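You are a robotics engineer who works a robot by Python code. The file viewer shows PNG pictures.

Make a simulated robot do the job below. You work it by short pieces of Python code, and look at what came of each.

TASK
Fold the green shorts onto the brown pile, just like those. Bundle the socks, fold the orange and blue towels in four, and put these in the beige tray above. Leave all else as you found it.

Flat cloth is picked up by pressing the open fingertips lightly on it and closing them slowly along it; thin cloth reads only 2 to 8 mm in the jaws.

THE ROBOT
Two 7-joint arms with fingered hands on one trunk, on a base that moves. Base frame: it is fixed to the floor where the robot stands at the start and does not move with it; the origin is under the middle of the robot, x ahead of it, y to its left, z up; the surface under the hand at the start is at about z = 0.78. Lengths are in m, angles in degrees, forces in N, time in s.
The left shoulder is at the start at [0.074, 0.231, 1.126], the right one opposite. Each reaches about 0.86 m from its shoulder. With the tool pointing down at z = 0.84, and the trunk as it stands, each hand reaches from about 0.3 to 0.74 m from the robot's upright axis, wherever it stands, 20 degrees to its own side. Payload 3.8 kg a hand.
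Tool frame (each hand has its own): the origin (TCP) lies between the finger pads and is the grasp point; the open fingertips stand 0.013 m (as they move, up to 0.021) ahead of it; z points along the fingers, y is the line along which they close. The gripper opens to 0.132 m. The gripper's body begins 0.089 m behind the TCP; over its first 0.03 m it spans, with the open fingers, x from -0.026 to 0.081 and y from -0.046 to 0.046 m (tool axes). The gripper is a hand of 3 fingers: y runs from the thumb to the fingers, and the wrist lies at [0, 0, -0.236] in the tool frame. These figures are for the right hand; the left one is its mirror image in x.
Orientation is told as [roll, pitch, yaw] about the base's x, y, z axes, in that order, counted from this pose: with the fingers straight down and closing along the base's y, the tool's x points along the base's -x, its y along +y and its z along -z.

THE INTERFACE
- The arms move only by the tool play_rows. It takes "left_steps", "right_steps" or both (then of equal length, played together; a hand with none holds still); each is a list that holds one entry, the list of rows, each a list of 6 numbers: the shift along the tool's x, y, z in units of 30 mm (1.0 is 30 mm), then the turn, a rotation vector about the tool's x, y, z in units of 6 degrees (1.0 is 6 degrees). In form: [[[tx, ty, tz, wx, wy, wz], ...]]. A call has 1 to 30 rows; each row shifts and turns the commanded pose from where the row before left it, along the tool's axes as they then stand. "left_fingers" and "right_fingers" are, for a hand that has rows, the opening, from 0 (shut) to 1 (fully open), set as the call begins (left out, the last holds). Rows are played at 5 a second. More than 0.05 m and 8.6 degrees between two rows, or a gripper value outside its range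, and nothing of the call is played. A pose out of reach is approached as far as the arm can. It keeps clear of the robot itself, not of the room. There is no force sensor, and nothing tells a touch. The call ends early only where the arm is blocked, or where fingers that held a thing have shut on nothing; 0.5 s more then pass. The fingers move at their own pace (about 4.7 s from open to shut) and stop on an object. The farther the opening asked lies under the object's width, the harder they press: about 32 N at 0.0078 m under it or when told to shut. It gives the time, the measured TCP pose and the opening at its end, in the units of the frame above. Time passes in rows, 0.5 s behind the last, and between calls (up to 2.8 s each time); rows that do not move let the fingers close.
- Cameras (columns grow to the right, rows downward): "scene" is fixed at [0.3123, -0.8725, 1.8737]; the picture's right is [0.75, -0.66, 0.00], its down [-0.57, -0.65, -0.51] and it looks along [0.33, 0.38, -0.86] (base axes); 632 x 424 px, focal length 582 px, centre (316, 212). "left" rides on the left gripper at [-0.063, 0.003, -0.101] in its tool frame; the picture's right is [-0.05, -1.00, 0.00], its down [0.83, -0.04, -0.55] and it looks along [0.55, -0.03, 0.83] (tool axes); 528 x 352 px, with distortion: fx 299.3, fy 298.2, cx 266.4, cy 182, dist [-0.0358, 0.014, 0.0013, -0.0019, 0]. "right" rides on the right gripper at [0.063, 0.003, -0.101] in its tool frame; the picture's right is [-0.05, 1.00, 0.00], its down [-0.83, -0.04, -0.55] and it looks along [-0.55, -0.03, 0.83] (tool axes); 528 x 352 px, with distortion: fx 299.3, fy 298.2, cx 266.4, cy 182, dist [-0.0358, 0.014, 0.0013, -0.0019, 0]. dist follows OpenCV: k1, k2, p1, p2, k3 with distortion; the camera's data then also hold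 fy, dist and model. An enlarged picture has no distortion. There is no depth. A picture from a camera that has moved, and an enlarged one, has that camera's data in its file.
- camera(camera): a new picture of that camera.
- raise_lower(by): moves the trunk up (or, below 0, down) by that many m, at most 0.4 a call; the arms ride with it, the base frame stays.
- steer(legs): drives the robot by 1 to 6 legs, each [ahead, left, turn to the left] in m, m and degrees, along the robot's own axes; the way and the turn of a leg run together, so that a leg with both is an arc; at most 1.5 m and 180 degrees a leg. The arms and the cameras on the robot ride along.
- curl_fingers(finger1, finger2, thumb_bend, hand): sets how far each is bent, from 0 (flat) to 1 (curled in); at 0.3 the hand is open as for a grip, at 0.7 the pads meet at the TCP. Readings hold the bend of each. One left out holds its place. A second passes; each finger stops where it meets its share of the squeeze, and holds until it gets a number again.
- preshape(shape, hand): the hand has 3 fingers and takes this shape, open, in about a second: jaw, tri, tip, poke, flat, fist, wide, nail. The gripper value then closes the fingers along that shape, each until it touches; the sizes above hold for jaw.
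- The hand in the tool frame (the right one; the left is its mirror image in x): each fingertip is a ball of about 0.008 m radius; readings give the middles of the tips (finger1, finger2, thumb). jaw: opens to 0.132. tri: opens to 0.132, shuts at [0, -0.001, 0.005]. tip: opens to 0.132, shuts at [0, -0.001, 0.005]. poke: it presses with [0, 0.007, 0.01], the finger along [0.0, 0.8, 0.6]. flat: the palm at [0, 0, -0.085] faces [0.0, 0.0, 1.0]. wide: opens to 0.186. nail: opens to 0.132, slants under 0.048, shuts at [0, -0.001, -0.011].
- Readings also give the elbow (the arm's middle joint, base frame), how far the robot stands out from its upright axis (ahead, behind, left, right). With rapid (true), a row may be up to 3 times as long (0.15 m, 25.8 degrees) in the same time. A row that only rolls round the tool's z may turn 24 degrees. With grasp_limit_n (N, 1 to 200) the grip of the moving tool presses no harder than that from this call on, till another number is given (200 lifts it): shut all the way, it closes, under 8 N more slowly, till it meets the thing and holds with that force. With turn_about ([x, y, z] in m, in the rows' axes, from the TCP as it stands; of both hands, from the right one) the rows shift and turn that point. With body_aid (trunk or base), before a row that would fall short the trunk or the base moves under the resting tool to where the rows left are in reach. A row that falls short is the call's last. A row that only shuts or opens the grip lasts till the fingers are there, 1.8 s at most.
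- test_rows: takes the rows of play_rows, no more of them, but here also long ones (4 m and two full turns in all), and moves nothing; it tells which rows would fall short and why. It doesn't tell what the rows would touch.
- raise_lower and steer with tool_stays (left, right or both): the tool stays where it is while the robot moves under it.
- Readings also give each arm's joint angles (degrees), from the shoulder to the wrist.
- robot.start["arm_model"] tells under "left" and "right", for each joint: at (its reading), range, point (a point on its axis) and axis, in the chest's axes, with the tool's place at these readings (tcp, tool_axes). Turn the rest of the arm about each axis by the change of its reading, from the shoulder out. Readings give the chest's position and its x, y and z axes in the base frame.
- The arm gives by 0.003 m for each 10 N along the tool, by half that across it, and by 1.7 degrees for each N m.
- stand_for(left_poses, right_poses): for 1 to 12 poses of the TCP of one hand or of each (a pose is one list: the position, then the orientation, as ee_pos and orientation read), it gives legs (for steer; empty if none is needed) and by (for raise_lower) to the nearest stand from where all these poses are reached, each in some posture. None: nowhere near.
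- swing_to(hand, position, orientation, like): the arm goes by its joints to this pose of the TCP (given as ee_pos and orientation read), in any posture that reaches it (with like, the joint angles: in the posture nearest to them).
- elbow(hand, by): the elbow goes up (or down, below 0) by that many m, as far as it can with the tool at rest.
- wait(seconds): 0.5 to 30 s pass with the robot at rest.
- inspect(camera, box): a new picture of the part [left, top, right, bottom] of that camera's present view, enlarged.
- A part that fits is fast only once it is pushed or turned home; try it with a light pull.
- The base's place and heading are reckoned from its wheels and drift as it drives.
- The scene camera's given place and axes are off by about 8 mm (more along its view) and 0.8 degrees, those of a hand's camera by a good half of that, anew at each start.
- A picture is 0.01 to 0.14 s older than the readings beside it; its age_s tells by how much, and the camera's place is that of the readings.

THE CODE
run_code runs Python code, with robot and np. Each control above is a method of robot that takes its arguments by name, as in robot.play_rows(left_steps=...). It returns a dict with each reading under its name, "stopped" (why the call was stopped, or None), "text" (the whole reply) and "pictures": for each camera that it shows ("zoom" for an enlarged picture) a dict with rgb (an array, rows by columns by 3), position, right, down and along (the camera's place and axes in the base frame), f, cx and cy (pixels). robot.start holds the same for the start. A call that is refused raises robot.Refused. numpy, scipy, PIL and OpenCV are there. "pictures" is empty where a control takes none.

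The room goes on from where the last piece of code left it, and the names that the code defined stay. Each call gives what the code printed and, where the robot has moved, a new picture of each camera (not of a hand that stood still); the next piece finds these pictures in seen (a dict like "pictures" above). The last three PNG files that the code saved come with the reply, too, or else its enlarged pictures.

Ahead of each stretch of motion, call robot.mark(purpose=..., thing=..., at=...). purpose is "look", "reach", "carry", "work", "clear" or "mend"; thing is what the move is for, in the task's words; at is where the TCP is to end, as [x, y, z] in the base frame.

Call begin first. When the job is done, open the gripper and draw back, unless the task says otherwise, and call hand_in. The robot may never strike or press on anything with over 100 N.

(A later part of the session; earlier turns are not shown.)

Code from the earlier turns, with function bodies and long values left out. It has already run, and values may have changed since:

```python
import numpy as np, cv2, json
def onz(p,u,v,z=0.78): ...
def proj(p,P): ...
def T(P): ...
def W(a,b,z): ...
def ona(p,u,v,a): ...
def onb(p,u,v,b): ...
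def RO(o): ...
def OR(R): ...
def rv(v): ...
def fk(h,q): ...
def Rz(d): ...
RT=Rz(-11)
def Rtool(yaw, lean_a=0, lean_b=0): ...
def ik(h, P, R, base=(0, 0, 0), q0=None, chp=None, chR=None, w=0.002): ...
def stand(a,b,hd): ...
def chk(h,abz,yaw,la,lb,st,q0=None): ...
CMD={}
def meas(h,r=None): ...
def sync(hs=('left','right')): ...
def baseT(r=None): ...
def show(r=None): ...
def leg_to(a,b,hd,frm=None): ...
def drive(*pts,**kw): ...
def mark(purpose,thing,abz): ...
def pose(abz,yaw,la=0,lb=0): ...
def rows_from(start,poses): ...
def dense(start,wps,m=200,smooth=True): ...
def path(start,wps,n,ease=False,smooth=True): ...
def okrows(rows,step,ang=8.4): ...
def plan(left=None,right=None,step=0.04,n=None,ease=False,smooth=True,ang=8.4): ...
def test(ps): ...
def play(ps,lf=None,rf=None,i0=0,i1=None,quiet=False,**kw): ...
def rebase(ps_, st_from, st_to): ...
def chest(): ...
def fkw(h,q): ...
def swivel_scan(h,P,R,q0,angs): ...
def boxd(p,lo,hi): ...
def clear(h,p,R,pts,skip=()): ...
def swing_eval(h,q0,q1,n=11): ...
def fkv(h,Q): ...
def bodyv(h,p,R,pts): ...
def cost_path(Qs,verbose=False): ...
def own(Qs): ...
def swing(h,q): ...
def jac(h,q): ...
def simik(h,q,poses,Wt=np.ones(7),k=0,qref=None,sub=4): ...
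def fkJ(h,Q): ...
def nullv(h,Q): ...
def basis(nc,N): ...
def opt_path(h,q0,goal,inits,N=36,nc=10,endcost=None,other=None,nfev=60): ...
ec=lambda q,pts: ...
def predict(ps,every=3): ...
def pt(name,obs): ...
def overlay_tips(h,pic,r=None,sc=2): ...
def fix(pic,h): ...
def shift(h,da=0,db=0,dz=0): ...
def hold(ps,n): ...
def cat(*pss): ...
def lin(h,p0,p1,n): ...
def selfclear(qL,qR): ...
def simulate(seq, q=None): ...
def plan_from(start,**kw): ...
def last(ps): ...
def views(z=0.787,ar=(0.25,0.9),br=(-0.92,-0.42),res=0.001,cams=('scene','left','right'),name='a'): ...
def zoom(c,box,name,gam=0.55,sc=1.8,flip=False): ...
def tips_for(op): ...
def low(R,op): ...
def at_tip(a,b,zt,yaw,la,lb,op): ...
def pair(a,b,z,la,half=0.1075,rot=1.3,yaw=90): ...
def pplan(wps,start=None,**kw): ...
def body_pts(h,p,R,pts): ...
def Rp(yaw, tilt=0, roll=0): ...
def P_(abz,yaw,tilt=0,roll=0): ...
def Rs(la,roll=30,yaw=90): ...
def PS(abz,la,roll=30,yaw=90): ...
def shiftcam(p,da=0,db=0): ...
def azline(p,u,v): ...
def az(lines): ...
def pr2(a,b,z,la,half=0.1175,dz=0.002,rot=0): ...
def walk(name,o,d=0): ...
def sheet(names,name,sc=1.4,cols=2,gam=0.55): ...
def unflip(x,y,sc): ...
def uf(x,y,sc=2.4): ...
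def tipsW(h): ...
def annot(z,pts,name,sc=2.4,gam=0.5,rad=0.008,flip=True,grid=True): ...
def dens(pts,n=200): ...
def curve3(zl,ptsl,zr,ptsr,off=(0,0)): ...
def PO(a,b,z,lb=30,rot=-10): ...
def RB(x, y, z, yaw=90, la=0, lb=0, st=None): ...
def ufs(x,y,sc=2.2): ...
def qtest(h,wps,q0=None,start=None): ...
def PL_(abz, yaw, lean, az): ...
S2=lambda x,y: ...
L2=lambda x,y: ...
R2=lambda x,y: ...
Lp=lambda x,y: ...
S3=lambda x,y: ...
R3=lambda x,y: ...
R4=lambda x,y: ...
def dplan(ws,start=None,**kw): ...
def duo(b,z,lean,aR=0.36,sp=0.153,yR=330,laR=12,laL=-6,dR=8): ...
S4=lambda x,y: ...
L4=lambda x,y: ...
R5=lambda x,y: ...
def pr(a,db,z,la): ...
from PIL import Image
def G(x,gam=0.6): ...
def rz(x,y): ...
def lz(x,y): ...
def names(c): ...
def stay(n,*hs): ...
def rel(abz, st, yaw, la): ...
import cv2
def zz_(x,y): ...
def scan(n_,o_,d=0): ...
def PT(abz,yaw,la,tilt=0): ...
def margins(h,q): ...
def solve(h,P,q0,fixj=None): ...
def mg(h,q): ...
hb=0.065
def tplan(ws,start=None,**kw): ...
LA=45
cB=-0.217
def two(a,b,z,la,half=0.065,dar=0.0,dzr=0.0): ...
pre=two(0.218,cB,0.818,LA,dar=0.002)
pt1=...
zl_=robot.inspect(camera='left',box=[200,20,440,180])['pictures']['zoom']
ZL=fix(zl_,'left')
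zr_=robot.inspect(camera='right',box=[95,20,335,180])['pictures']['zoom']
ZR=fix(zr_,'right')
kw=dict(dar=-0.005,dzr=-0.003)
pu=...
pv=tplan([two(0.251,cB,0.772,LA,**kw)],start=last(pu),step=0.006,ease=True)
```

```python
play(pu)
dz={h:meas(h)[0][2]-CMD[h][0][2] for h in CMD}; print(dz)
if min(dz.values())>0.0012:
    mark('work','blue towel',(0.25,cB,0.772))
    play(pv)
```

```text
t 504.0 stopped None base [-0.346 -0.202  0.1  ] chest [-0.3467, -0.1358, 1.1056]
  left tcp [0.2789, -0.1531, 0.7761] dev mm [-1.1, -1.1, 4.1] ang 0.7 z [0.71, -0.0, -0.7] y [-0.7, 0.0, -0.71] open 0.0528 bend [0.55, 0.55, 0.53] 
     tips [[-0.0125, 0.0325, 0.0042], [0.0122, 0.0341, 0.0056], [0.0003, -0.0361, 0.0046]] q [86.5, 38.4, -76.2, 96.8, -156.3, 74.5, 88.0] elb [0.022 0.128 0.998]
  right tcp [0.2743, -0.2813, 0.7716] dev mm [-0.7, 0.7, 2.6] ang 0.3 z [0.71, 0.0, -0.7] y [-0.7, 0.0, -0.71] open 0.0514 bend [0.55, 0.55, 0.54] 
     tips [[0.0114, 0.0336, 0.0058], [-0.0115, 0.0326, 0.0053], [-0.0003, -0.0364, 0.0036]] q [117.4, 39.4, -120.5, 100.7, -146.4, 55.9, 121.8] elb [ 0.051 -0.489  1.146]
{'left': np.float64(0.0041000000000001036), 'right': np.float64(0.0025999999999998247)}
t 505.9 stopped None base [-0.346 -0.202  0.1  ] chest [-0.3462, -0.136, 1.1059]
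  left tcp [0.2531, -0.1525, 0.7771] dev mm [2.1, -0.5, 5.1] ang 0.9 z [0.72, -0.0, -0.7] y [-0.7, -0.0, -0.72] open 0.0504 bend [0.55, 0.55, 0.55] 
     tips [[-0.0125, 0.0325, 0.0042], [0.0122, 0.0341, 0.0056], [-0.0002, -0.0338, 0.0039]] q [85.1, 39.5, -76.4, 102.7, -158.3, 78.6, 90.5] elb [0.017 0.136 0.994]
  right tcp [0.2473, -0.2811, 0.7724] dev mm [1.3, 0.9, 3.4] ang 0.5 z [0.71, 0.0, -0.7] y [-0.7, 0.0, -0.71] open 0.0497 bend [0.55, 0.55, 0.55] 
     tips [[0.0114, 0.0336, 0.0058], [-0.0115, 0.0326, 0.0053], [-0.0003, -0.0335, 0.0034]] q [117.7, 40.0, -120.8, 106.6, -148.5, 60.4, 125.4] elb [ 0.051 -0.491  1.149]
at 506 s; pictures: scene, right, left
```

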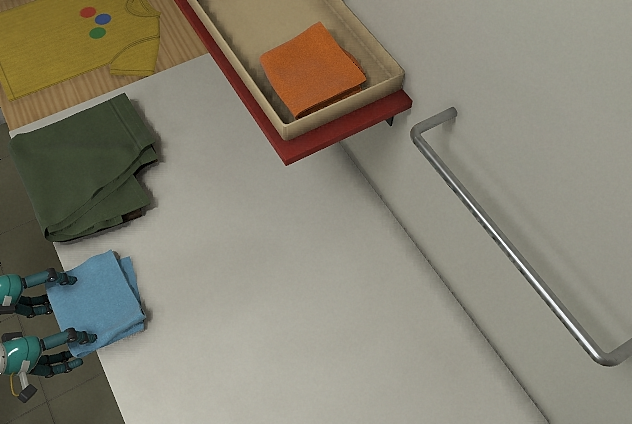

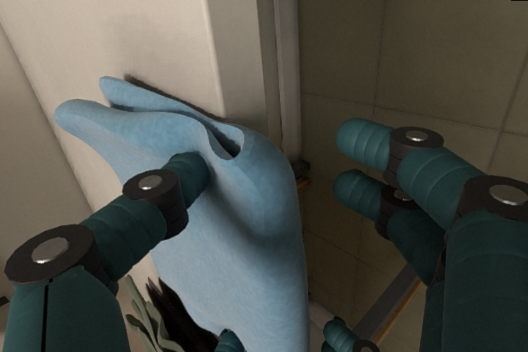

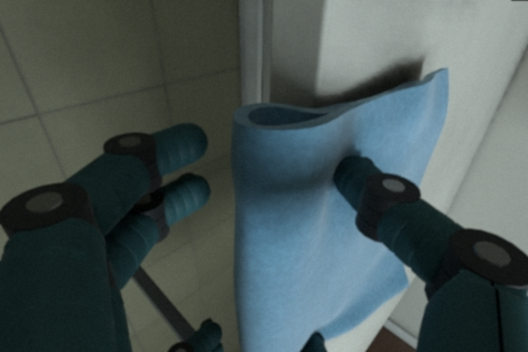

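```python
PL=fix(seen['left'],'left'); PR=fix(seen['right'],'right')
print('L end',[np.round(T(onb(PL,u,v,-0.127)),3).tolist() for u,v in ((233,115),(262,104),(265,127),(320,108))])
print('R end',[np.round(T(onb(PR,u,v,-0.305)),3).tolist() for u,v in ((245,130),(232,158),(205,116))])
# fold's silhouette as a ray in the a-z plane
for nm,P,u,v in (('L',PL,233,190),('R',PR,296,200),('R',PR,292,175)):
    print(nm,[np.round(T(onz(P,u,v,z)),3).tolist() for z in (0.79,0.78,0.77)])
zA=robot.inspect(camera='scene',box=[15,240,170,372])['pictures']['zoom']
Image.fromarray(G(zA['rgb'],0.7)).resize((1264,848),Image.LANCZOS).save('zA.png')
for h in CMD: print(h,[np.round(T(p),3).tolist() for p in tipsW(h)])
```

```text
L end [[0.244, -0.127, 0.768], [0.259, -0.127, 0.766], [0.245, -0.127, 0.782], [0.274, -0.127, 0.783]]
R end [[0.245, -0.305, 0.786], [0.233, -0.305, 0.8], [0.266, -0.305, 0.787]]
L [[0.224, -0.138, 0.79], [0.233, -0.147, 0.78], [0.241, -0.157, 0.77]]
R [[0.22, -0.292, 0.79], [0.228, -0.282, 0.78], [0.237, -0.271, 0.77]]
R [[0.221, -0.3, 0.79], [0.23, -0.291, 0.78], [0.239, -0.282, 0.77]]
left [[0.233, -0.14, 0.751], [0.233, -0.165, 0.749], [0.279, -0.152, 0.799]]
right [[0.228, -0.292, 0.744], [0.228, -0.27, 0.745], [0.273, -0.281, 0.794]]
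at 506 s; pictures: zA.png
```

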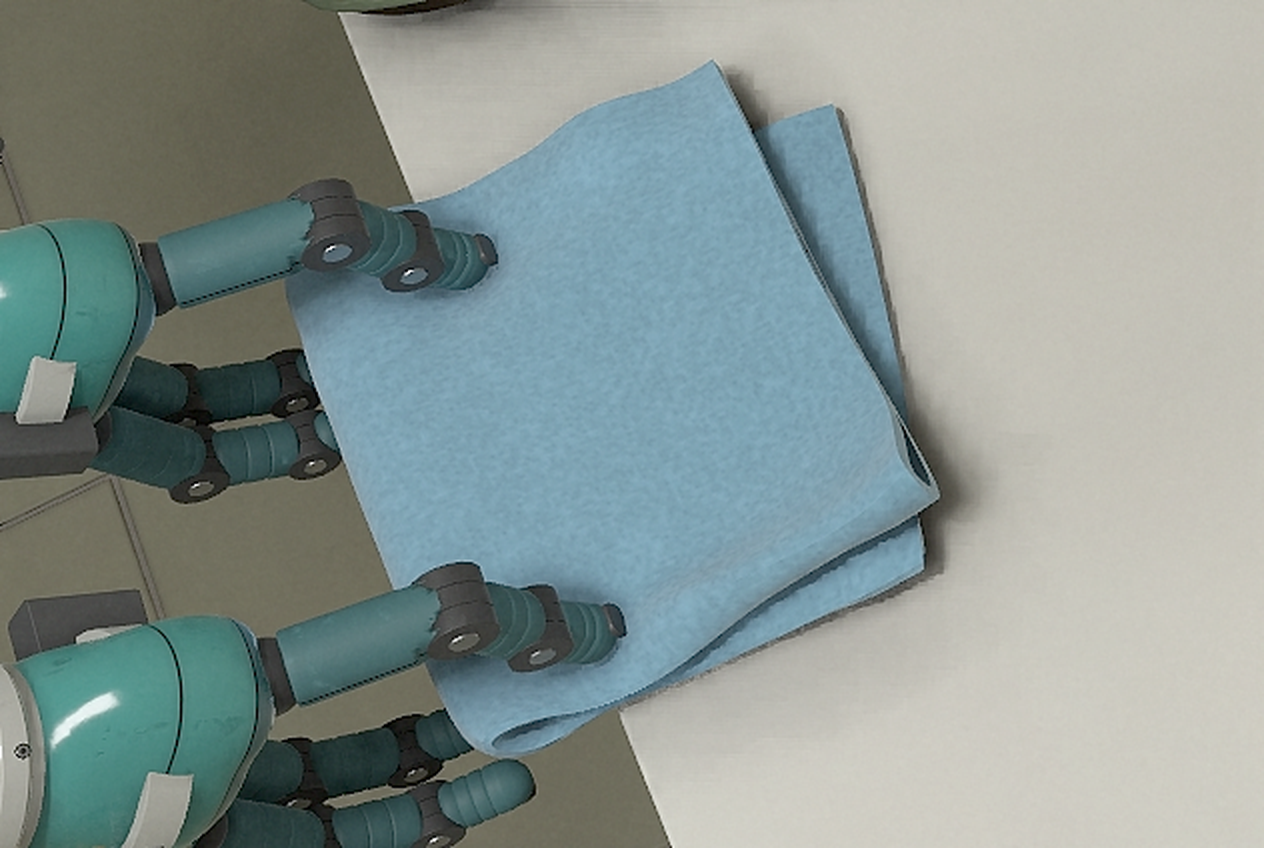

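```python
cB2=cB+0.002; kw=dict(dar=-0.005,dzr=-0.003,half=0.063)
pw=tplan([two(0.255,cB+0.0005,0.782,LA,dar=-0.005,dzr=-0.003,half=0.0645),two(0.276,cB2,0.783,LA,**kw)],n=5)
px=tplan([two(0.263,cB2,0.801,LA,**kw)],start=last(pw),n=9); px=hold(px,3)
simulate([('rows',pw),('rows',px)])
mark('reach','blue towel',(0.263,cB2,0.801))
play(pw,quiet=True)
play(px,lf=0.0,rf=0.0,grasp_limit_n=30)
zA=robot.inspect(camera='scene',box=[15,240,170,372])['pictures']['zoom']
Image.fromarray(G(zA['rgb'],0.7)).resize((1264,848),Image.LANCZOS).save('zA.png')
```

```text
rows left 5 q [  87.   39.  -75.   98. -155.   76.   88.] err 0.000 lim [83. 62. 71. 41.  7. 36. 82.] {'shelf': 0.476, 'rail': 0.63, 'wall': 0.639, 'table': -0.008, 'lwall': 0.933, 'shelf2': 0.632} elb [0.022 0.13  1.002]
rows right 5 q [ 119.   39. -120.  102. -145.   56.  122.] err 0.000 lim [51. 62. 26. 37. 17. 55. 47.] {'shelf': 0.482, 'rail': 0.599, 'wall': 0.644, 'table': -0.004, 'lwall': 1.348, 'shelf2': 0.728} elb [ 0.05  -0.487  1.154]
   self (0.022, [0.137, 0.125]) hand dist max 0.130
rows left 12 q [  88.   40.  -75.  102. -154.   79.   88.] err 0.000 lim [82. 62. 72. 42.  9. 36. 84.] {'shelf': 0.477, 'rail': 0.631, 'wall': 0.641, 'table': -0.006, 'lwall': 0.933, 'shelf2': 0.629} elb [0.023 0.135 1.009]
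rows right 12 q [ 121.   41. -120.  106. -144.   59.  122.] err 0.000 lim [49. 63. 27. 38. 19. 56. 50.] {'shelf': 0.482, 'rail': 0.599, 'wall': 0.646, 'table': -0.002, 'lwall': 1.348, 'shelf2': 0.729} elb [ 0.047 -0.492  1.169]
   self (0.022, [0.137, 0.125]) hand dist max 0.126
t 510.3 stopped None base [-0.346 -0.202  0.1  ] chest [-0.3454, -0.1359, 1.1063]
  left tcp [0.2631, -0.1519, 0.8007] dev mm [0.1, 0.1, -0.3] ang 0.3 z [0.71, -0.0, -0.71] y [-0.71, 0.0, -0.71] open 0.0 bend [0.72, 0.7, 0.67] 
     tips [[-0.0121, 0.0032, 0.0058], [0.0118, 0.0071, 0.0058], [0.0007, -0.0168, 0.005]] q [87.9, 40.5, -75.0, 102.6, -153.8, 79.0, 88.4] elb [0.023 0.136 1.011]
  right tcp [0.2581, -0.2783, 0.7981] dev mm [0.1, -0.3, 0.1] ang 0.2 z [0.7, 0.0, -0.71] y [-0.71, -0.0, -0.7] open 0.0007 bend [0.71, 0.71, 0.67] 
     tips [[0.0124, 0.006, 0.0062], [-0.0123, 0.0058, 0.0056], [0.0, -0.0172, 0.0056]] q [120.9, 41.3, -119.9, 106.4, -143.7, 58.7, 121.7] elb [ 0.047 -0.493  1.169]
at 511 s; pictures: scene, right, left, zA.png
```

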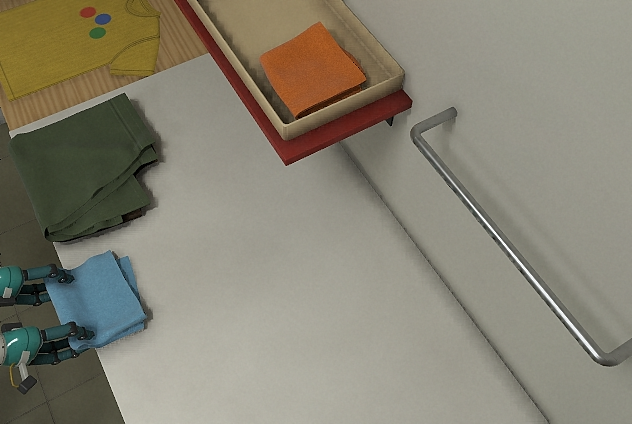

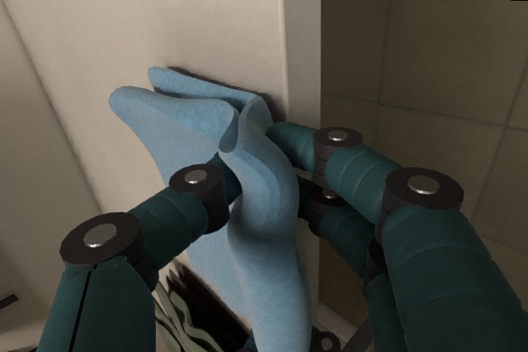

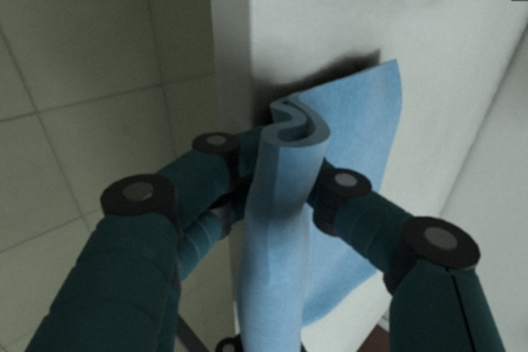

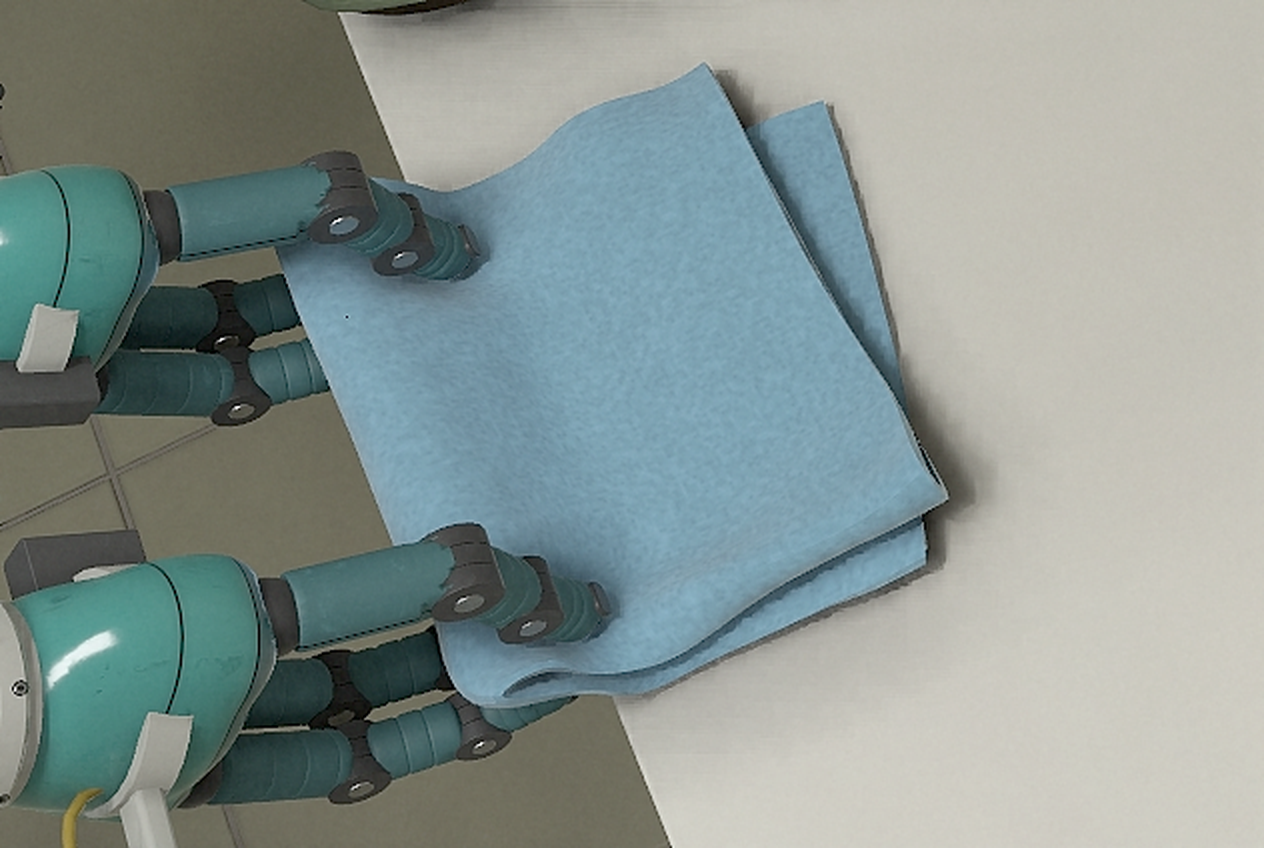

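```python
cur=baseT(); kw=dict(dar=-0.004,dzr=-0.002,half=0.063)
py=tplan([two(0.285,cB2,0.87,LA,**kw),two(0.30,cB2+0.004,1.0,46,**kw),two(0.295,cB2+0.008,1.17,50,**kw),two(0.295,cB2+0.01,1.305,55,dar=0,dzr=-0.002,half=0.063)],step=0.035,ease=True)
print(len(py['left']))
stC=(0.055,-0.012,2.0)
simulate([('rows',py),('ride',stC)]); test(py)
```

```text
19
rows left 19 q [ 134.   44.  -54.   78. -121.   98.   56.] err 0.000 lim [36. 64. 73. 41. 12. 17. 85.] {'shelf': 0.386, 'rail': 0.592, 'wall': 0.616, 'table': 0.024, 'lwall': 0.933, 'shelf2': 0.571} elb [0.013 0.089 1.272]
rows right 19 q [ 163.   52. -105.   81.  -89.   69.   63.] err 0.000 lim [ 7. 65. 27. 38. 22. 46. 52.] {'shelf': 0.39, 'rail': 0.556, 'wall': 0.62, 'table': 0.023, 'lwall': 1.338, 'shelf2': 0.673} elb [-0.073 -0.502  1.375]
   self (0.022, [0.124, 0.125]) hand dist max 0.126
ride -> {'left': array([0.694, 0.07 , 1.305]), 'right': array([ 0.698, -0.056,  1.303])}
19 rows: every row is in reach
left fingertips at the last pose, as now bent (base frame): [[0.268, -0.185, 1.299], [0.262, -0.208, 1.295], [0.276, -0.198, 1.314]]
right fingertips at the last pose, as now bent (base frame): [[0.238, -0.331, 1.296], [0.243, -0.308, 1.296], [0.252, -0.322, 1.313]]
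at 511 s; pictures: scene
```

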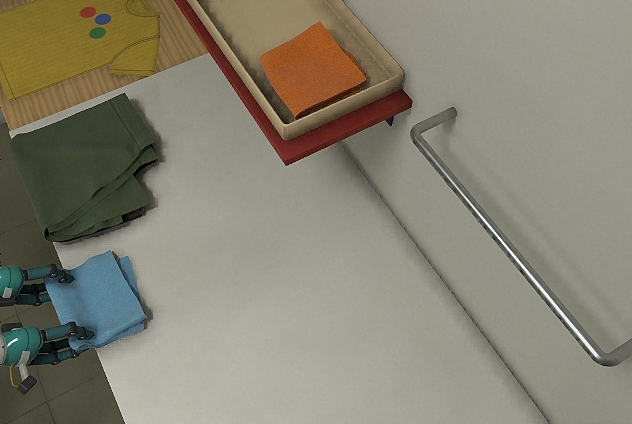

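```python
mark('carry','blue towel',(0.79,-0.007,1.185))
play(py)
```

```text
t 514.8 stopped None base [-0.346 -0.202  0.1  ] chest [-0.3453, -0.1359, 1.1058]
  left tcp [0.2953, -0.142, 1.3049] dev mm [0.3, 0.0, -0.1] ang 0.1 z [0.82, -0.0, -0.57] y [-0.57, 0.0, -0.82] open 0.0 bend [0.72, 0.71, 0.67] 
     tips [[-0.0125, 0.0032, 0.005], [0.0119, 0.0063, 0.0047], [0.0007, -0.0168, 0.005]] q [134.4, 44.3, -54.0, 78.2, -120.9, 97.5, 55.5] elb [0.013 0.089 1.272]
  right tcp [0.2954, -0.2676, 1.303] dev mm [0.4, 0.4, 0.0] ang 0.2 z [0.82, 0.0, -0.58] y [-0.58, -0.0, -0.82] open 0.001 bend [0.71, 0.71, 0.67] 
     tips [[0.0122, 0.0054, 0.0049], [-0.0121, 0.0052, 0.0061], [0.0, -0.0155, 0.0053]] q [154.6, 52.5, -90.4, 80.3, -97.5, 77.3, 62.3] elb [-0.047 -0.51   1.347]
at 515 s; pictures: scene, right, left
```

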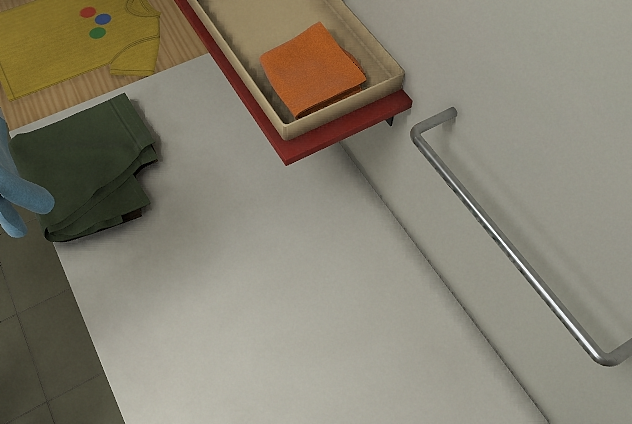

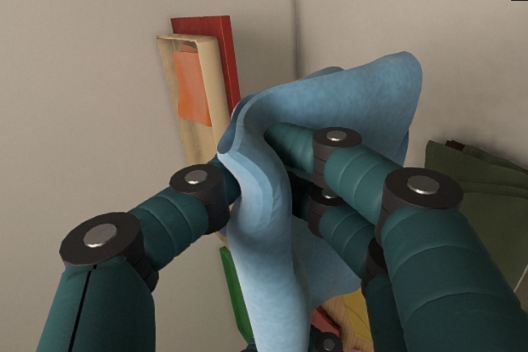

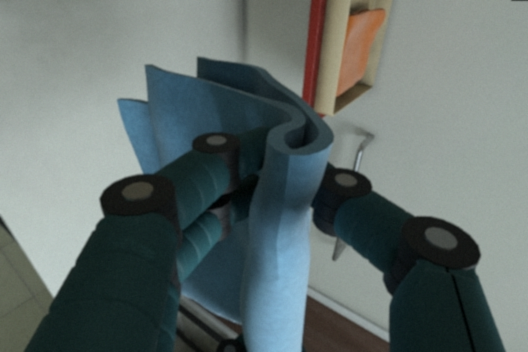

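```python
PL=fix(seen['left'],'left'); PR=fix(seen['right'],'right'); SC=fix(seen['scene'],'scene')
for bb in (-0.125,-0.14,-0.155): print('L',bb,[np.round(T(onb(PL,u,v,bb))[[0,2]],3).tolist() for u,v in ((120,99),(147,66),(198,58),(270,145))])
for bb in (-0.30,-0.29,-0.28): print('R',bb,[np.round(T(onb(PR,u,v,bb))[[0,2]],3).tolist() for u,v in ((418,60),(338,68),(220,152))])
pt('R bottom',[(PR,418,62),(SC,20,235)]); pt('R top',[(PR,338,68),(SC,52,208)])
for nm,P,pts in (('L',PL,((120,99),(147,66),(198,58))),('R',PR,((418,60),))):
    c0=T(PL['position']) if nm=='L' else T(PR['position']); print(nm,c0)
```

```text
L -0.125 [[0.285, 1.229], [0.332, 1.185], [0.372, 1.189], [0.291, 1.308]]
L -0.14 [[0.308, 1.187], [0.37, 1.13], [0.423, 1.135], [0.316, 1.291]]
L -0.155 [[0.331, 1.146], [0.408, 1.075], [0.474, 1.081], [0.341, 1.275]]
R -0.3 [[0.287, 1.228], [0.301, 1.263], [0.267, 1.336]]
R -0.29 [[0.312, 1.185], [0.331, 1.231], [0.285, 1.328]]
R -0.28 [[0.337, 1.141], [0.36, 1.199], [0.303, 1.32]]
R bottom [0.3154, -0.2844, 1.1848] [0.005 0.005]
R top [0.3677, -0.2739, 1.1954] [0.005 0.005]
L [ 0.212 -0.078  1.358]
R [ 0.213 -0.33   1.359]
at 515 s; pictures: none, as the robot has not moved
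```

```python
stC=(0.058,-0.03,1.5)
drive(stC)
```

```text
[[0.40630922259129526, 0.16677347259403932, 1.4000000000000004]]
t 518.6 stopped None base [ 0.066 -0.027  1.5  ] chest [0.0907, -0.0418, 1.1059]
  left tcp [0.7041, 0.0484, 1.3039] dev mm [0.0, 0.0, 0.0] ang 0.0 z [0.82, 0.02, -0.57] y [-0.57, -0.01, -0.82] open 0.0 bend [0.72, 0.71, 0.67] 
     tips [[-0.0125, 0.0032, 0.005], [0.0119, 0.0063, 0.0047], [0.0007, -0.0168, 0.005]] q [134.4, 44.3, -54.0, 78.3, -120.9, 97.5, 55.5] elb [0.416 0.272 1.272]
  right tcp [0.7073, -0.077, 1.3022] dev mm [0.0, 0.0, 0.0] ang 0.0 z [0.82, 0.02, -0.58] y [-0.57, -0.02, -0.82] open 0.001 bend [0.71, 0.71, 0.67] 
     tips [[0.0122, 0.0054, 0.0049], [-0.0121, 0.0052, 0.0061], [0.0, -0.0155, 0.0053]] q [154.6, 52.5, -90.4, 80.3, -97.5, 77.3, 62.3] elb [ 0.371 -0.328  1.347]
at 519 s; pictures: scene, right, left
```

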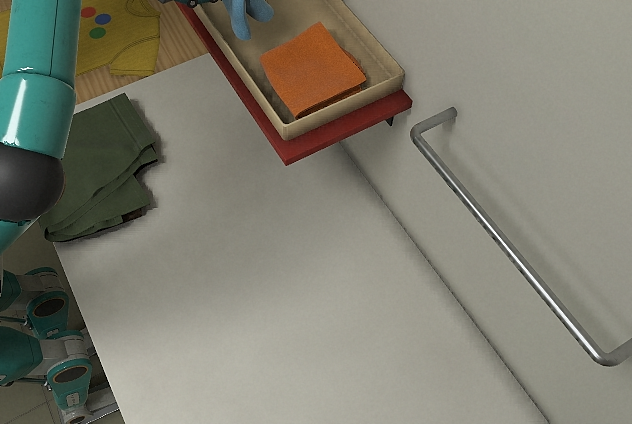

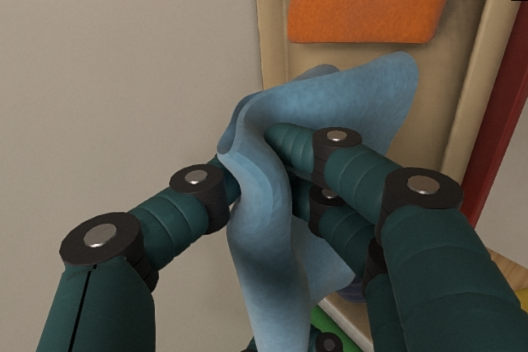

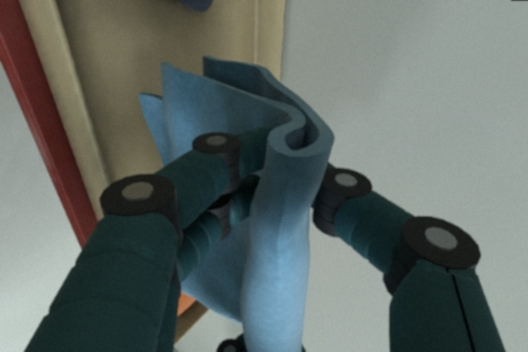

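```python
PL=fix(seen['left'],'left'); PR=fix(seen['right'],'right'); SC=fix(seen['scene'],'scene')
Image.fromarray(np.vstack([G(seen['left']['rgb'],0.7),G(seen['right']['rgb'],0.7)])).resize((1056,1408),Image.LANCZOS).save('both2.png')
for nm,(u,v,z) in dict(sock_cuff=(203,11,1.13),back_rim_out=(285,10,1.165),back_rim_out2=(282,70,1.165),back_floor=(257,20,1.126),front_rim_in=(47,5,1.165),front_rim_out=(36,5,1.165),front_rim_in2=(110,175,1.165),shelf_front=(75,275,1.122)).items(): print('L',nm,T(onz(PL,u,v,z)))
for nm,(u,v,z) in dict(orange_far=(289,40,1.14),orange_near=(431,43,1.14),back_rim_out=(256,10,1.165),back_rim_out2=(262,85,1.165),back_floor=(287,60,1.126),front_rim_in=(489,5,1.165),front_rim_in2=(441,160,1.165),shelf_front=(475,225,1.122)).items(): print('R',nm,T(onz(PR,u,v,z)))
pt('R bottom',[(PR,418,62),(SC,244,38)]); pt('R top',[(PR,338,68),(SC,270,17)])
for bb in (0.065,0.05): print('L',bb,[np.round(T(onb(PL,u,v,bb))[[0,2]],3).tolist() for u,v in ((140,94),(163,63),(204,57))])
```

```text
L sock_cuff [0.845 0.093 1.13 ]
L back_rim_out [0.932 0.096 1.165]
L back_rim_out2 [0.937 0.033 1.165]
L back_floor [0.936 0.083 1.126]
L front_rim_in [0.699 0.099 1.165]
L front_rim_out [0.694 0.099 1.165]
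L front_rim_in2 [ 0.71  -0.009  1.165]
L shelf_front [ 0.676 -0.119  1.122]
R orange_far [ 0.898 -0.085  1.14 ]
R orange_near [ 0.742 -0.101  1.14 ]
R back_rim_out [ 0.922 -0.114  1.165]
R back_rim_out2 [ 0.917 -0.037  1.165]
R back_floor [ 0.92  -0.059  1.126]
R front_rim_in [ 0.703 -0.127  1.165]
R front_rim_in2 [ 0.702 -0.035  1.165]
R shelf_front [0.676 0.031 1.122]
R bottom [0.7398, -0.0929, 1.1727] [0.009 0.009]
R top [0.8017, -0.0763, 1.1765] [0.008 0.008]
L 0.065 [[0.703, 1.228], [0.756, 1.179], [0.794, 1.18]]
L 0.05 [[0.731, 1.185], [0.802, 1.12], [0.852, 1.122]]
at 519 s; pictures: both2.png
```

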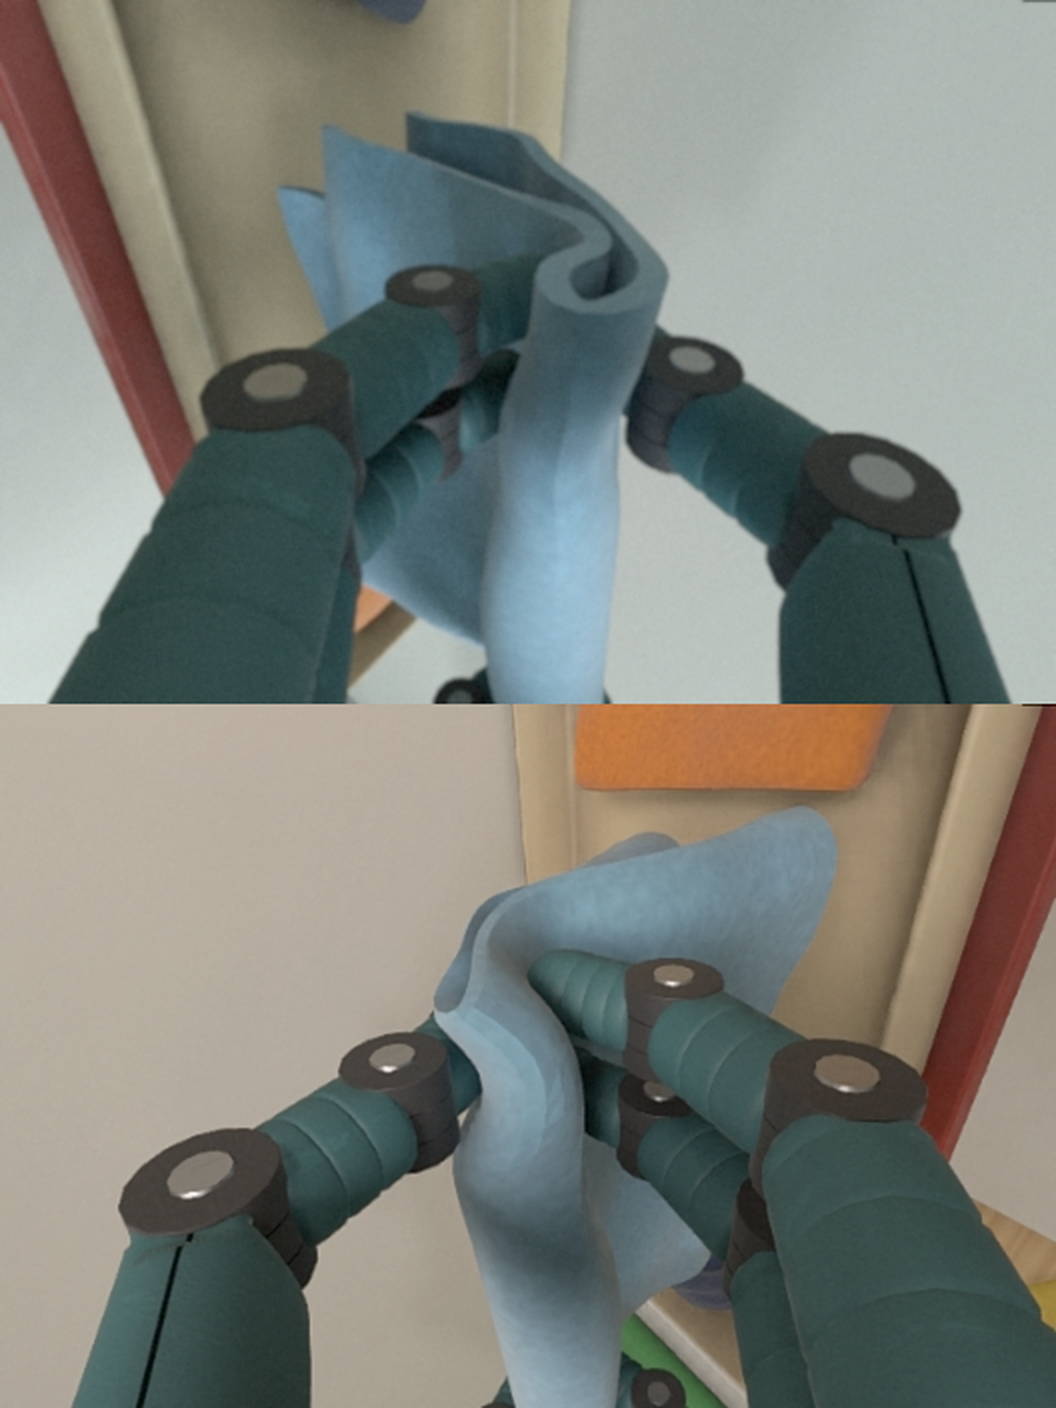

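```python
def tw(a,b,z,la): return dict(left=PS((a-0.0016,b+0.0627,z+0.001),la,0,91.3),right=PS((a+0.0016,b-0.0627,z-0.001),la,0,91.3))
print(np.round(RT.T@tw(0.705,-0.014,1.303,55)['left'][1],3),np.round(RT.T@CMD['left'][1],3))
bT=0.001
pz=tplan([tw(0.765,-0.003,1.283,57),tw(0.825,bT,1.268,61),tw(0.864,bT,1.264,63)],step=0.02,ease=True)
pz2=tplan([tw(0.856,bT,1.246,58),tw(0.833,bT,1.231,50),tw(0.808,bT,1.212,44),tw(0.79,bT,1.195,40),tw(0.778,bT,1.183,38)],start=last(pz),step=0.014,ease=True)
print(len(pz['left']),len(pz2['left']))
simulate([('rows',pz),('rows',pz2)]); test(cat(pz,pz2))
```

```text
[[ 0.013 -0.573  0.819]
 [-1.    -0.023  0.   ]
 [ 0.019 -0.819 -0.574]] [[ 0.023 -0.573  0.819]
 [-1.    -0.013  0.019]
 [-0.    -0.819 -0.574]]
11 13
rows left 11 q [ 129.   34.  -58.   47. -130.   69.   42.] err 0.000 lim [ 36.  57.  89.  45.  34.  19. 117.] {'shelf': 0.06, 'rail': 0.435, 'wall': 0.055, 'table': 0.318, 'lwall': 0.794, 'shelf2': 0.162} elb [0.439 0.223 1.234]
rows right 11 q [ 142.   34.  -93.   44. -105.   58.   49.] err 0.000 lim [ 16.  57.  53.  42.  58.  39. 110.] {'shelf': 0.058, 'rail': 0.28, 'wall': 0.051, 'table': 0.318, 'lwall': 1.132, 'shelf2': 0.318} elb [ 0.428 -0.236  1.285]
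   self (0.022, [0.107, 0.101]) hand dist max 0.125
rows left 13 q [ 127.   37.  -55.   57. -116.   92.   43.] err 0.000 lim [ 40.  56.  89.  43.  34.  23. 129.] {'shelf': 0.001, 'rail': 0.434, 'wall': 0.056, 'table': 0.317, 'lwall': 0.825, 'shelf2': 0.152} elb [0.441 0.243 1.225]
rows right 13 q [141.  39. -89.  55. -90.  78.  48.] err 0.000 lim [ 28.  56.  54.  40.  60.  37. 123.] {'shelf': -0.001, 'rail': 0.278, 'wall': 0.053, 'table': 0.318, 'lwall': 1.132, 'shelf2': 0.313} elb [ 0.427 -0.262  1.286]
   self (0.022, [0.105, 0.099]) hand dist max 0.125
24 rows: every row is in reach
left fingertips at the last pose, as now bent (base frame): [[0.777, -0.074, 1.179], [0.77, -0.097, 1.177], [0.789, -0.088, 1.19]]
right fingertips at the last pose, as now bent (base frame): [[0.75, -0.221, 1.176], [0.754, -0.198, 1.175], [0.768, -0.212, 1.189]]
at 522 s; pictures: scene
```

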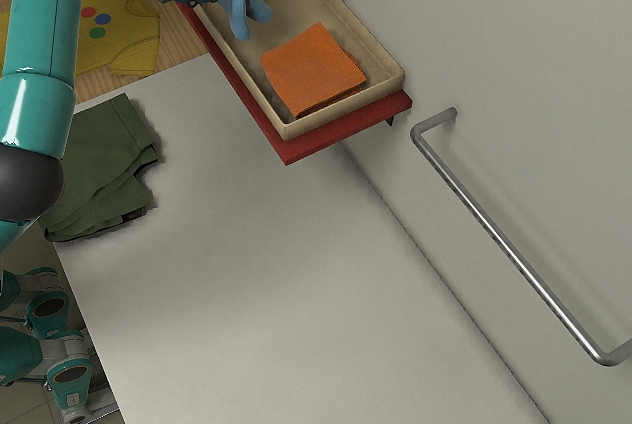

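```python
def tw(a,b,z,la):
    l=PS((a-0.0016,b+0.0627,z+0.001),la,0); r=PS((a+0.0016,b-0.0627,z-0.001),la,0)
    return dict(left=(l[0],Rz(1.3)@l[1]),right=(r[0],Rz(1.3)@r[1]))
print(np.abs(tw(0.705,-0.014,1.303,55)['left'][1]-CMD['left'][1]).max())
pz=tplan([tw(0.765,-0.003,1.283,57),tw(0.825,bT,1.268,61),tw(0.864,bT,1.264,63)],step=0.018,ease=True)
play(pz)
zs_=robot.inspect(camera='scene',box=[220,0,380,107])['pictures']['zoom']; ZS=fix(zs_,'scene')
Image.fromarray(G(zs_['rgb'],0.7)).resize((1200,805),Image.LANCZOS).save('zs.png')
```

```text
7.771561172376096e-16
t 524.5 stopped None base [ 0.066 -0.027  1.5  ] chest [0.0905, -0.0418, 1.1059]
  left tcp [0.8619, 0.0638, 1.2659] dev mm [-0.5, 0.1, 0.9] ang 0.2 z [0.89, 0.02, -0.46] y [-0.46, -0.01, -0.89] open 0.0 bend [0.72, 0.71, 0.67] 
     tips [[-0.0127, 0.0017, 0.0044], [0.0119, 0.0063, 0.0047], [0.0007, -0.0168, 0.005]] q [130.0, 33.5, -58.9, 46.2, -130.8, 69.1, 41.6] elb [0.439 0.218 1.237]
  right tcp [0.8654, -0.061, 1.2629] dev mm [-0.2, 0.7, -0.1] ang 0.2 z [0.89, 0.02, -0.46] y [-0.46, -0.01, -0.89] open 0.0014 bend [0.72, 0.71, 0.67] 
     tips [[0.0118, 0.004, 0.0044], [-0.0118, 0.0044, 0.0052], [0.0, -0.0155, 0.0053]] q [141.3, 35.1, -91.3, 45.3, -105.9, 57.9, 49.3] elb [ 0.429 -0.242  1.282]
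at 525 s; pictures: scene, right, left, zs.png
```

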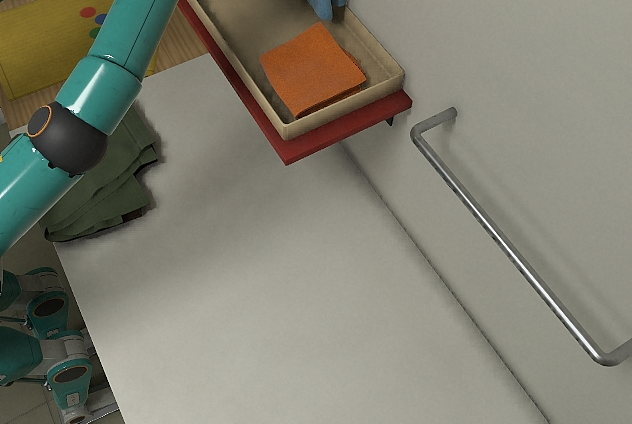

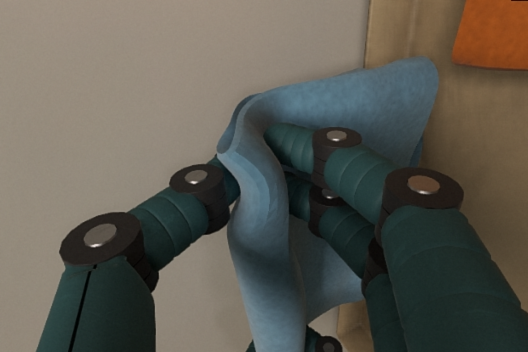

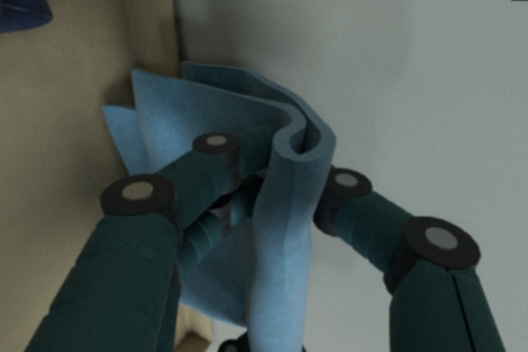

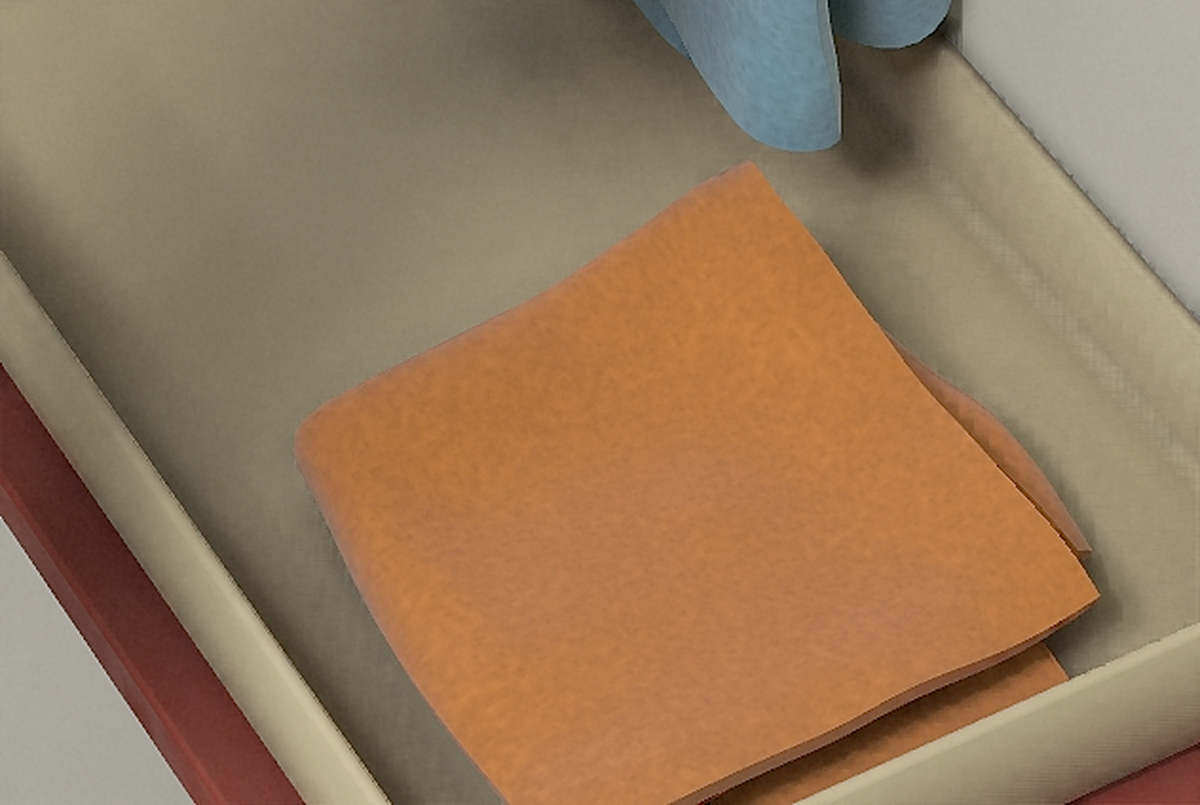

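```python
pz2=tplan([tw(0.853,bT,1.245,58),tw(0.831,bT,1.229,50),tw(0.807,bT,1.211,44),tw(0.789,bT,1.195,40),tw(0.777,bT,1.183,38)],step=0.013,ease=True)
play(pz2)
zs_=robot.inspect(camera='scene',box=[200,0,380,120])['pictures']['zoom']; ZS=fix(zs_,'scene')
Image.fromarray(G(zs_['rgb'],0.7)).resize((1200,805),Image.LANCZOS).save('zs.png')
```

```text
t 528.6 stopped None base [ 0.066 -0.027  1.5  ] chest [0.0904, -0.0418, 1.1059]
  left tcp [0.7749, 0.0639, 1.1846] dev mm [-0.5, 0.2, 0.6] ang 0.1 z [0.62, 0.01, -0.79] y [-0.79, -0.02, -0.62] open 0.0 bend [0.72, 0.7, 0.67] 
     tips [[-0.0114, 0.0023, 0.0062], [0.0118, 0.0056, 0.0071], [0.0005, -0.0157, 0.0059]] q [127.0, 37.1, -55.4, 57.1, -116.4, 92.5, 43.4] elb [0.441 0.243 1.226]
  right tcp [0.779, -0.0617, 1.1825] dev mm [0.4, 0.0, 0.5] ang 0.4 z [0.62, 0.02, -0.78] y [-0.78, -0.02, -0.62] open 0.0014 bend [0.71, 0.71, 0.67] 
     tips [[0.0132, 0.0048, 0.0058], [-0.0123, 0.0053, 0.0058], [0.0, -0.015, 0.0054]] q [140.4, 39.5, -86.9, 56.0, -91.6, 77.9, 47.9] elb [ 0.429 -0.267  1.283]
at 529 s; pictures: scene, right, left, zs.png
```

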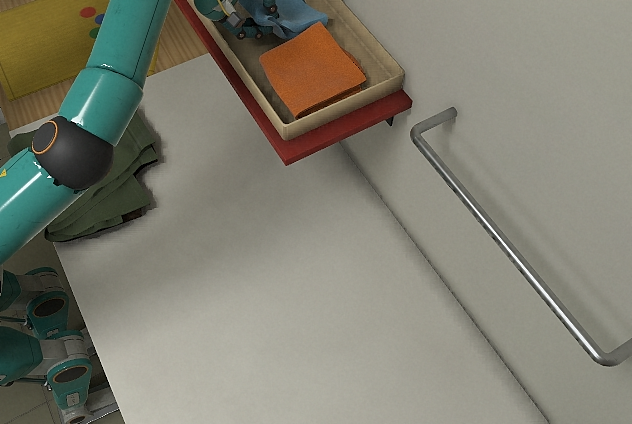

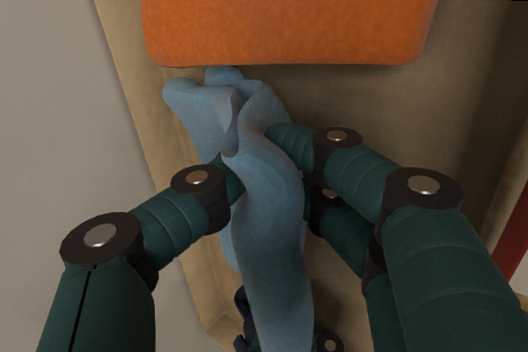

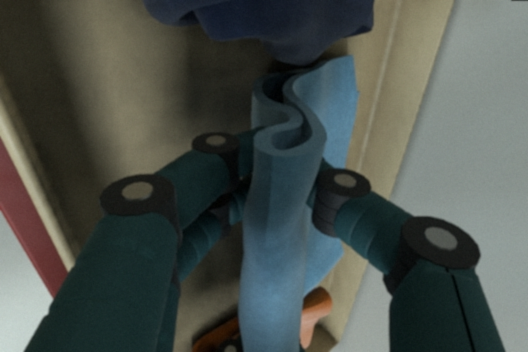

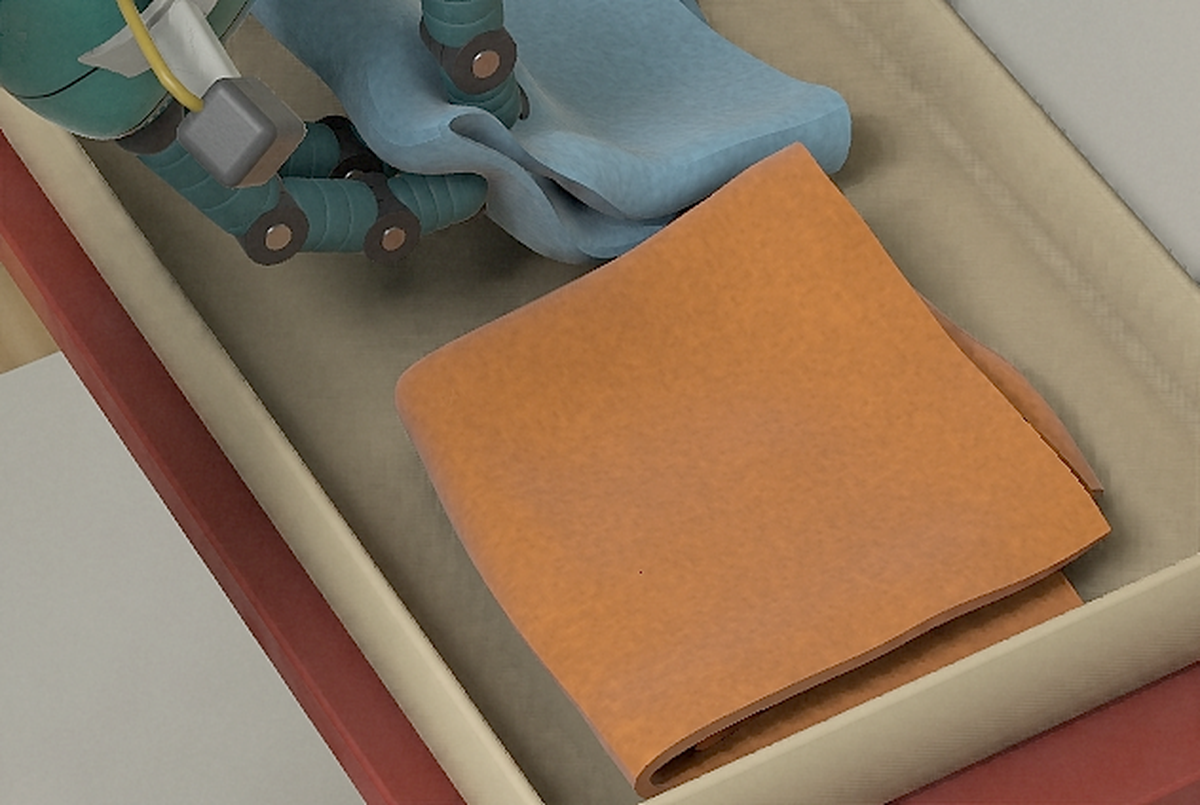

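```python
zl_=robot.inspect(camera='left',box=[220,35,400,165])['pictures']['zoom']; ZL=fix(zl_,'left')
zr_=robot.inspect(camera='right',box=[145,50,325,170])['pictures']['zoom']; ZR=fix(zr_,'right')
for Z,nm in ((ZL,'zl'),(ZR,'zr')):
    a_=cv2.resize(G(Z['rgb'],0.55),None,fx=2.4,fy=2.4,interpolation=cv2.INTER_CUBIC); Image.fromarray(a_).save(nm+'.png')
PL=fix(seen['left'],'left'); PR=fix(seen['right'],'right')
print('L top far',T(onz(PL,353,56,1.14)),'R top far',T(onz(PR,164,88,1.143)),'R bottom far',T(onz(PR,205,75,1.135)))
```

```text
L top far [0.875 0.096 1.14 ] R top far [ 0.903 -0.065  1.143] R bottom far [ 0.867 -0.077  1.135]
at 529 s; pictures: zl.png, zr.png
```

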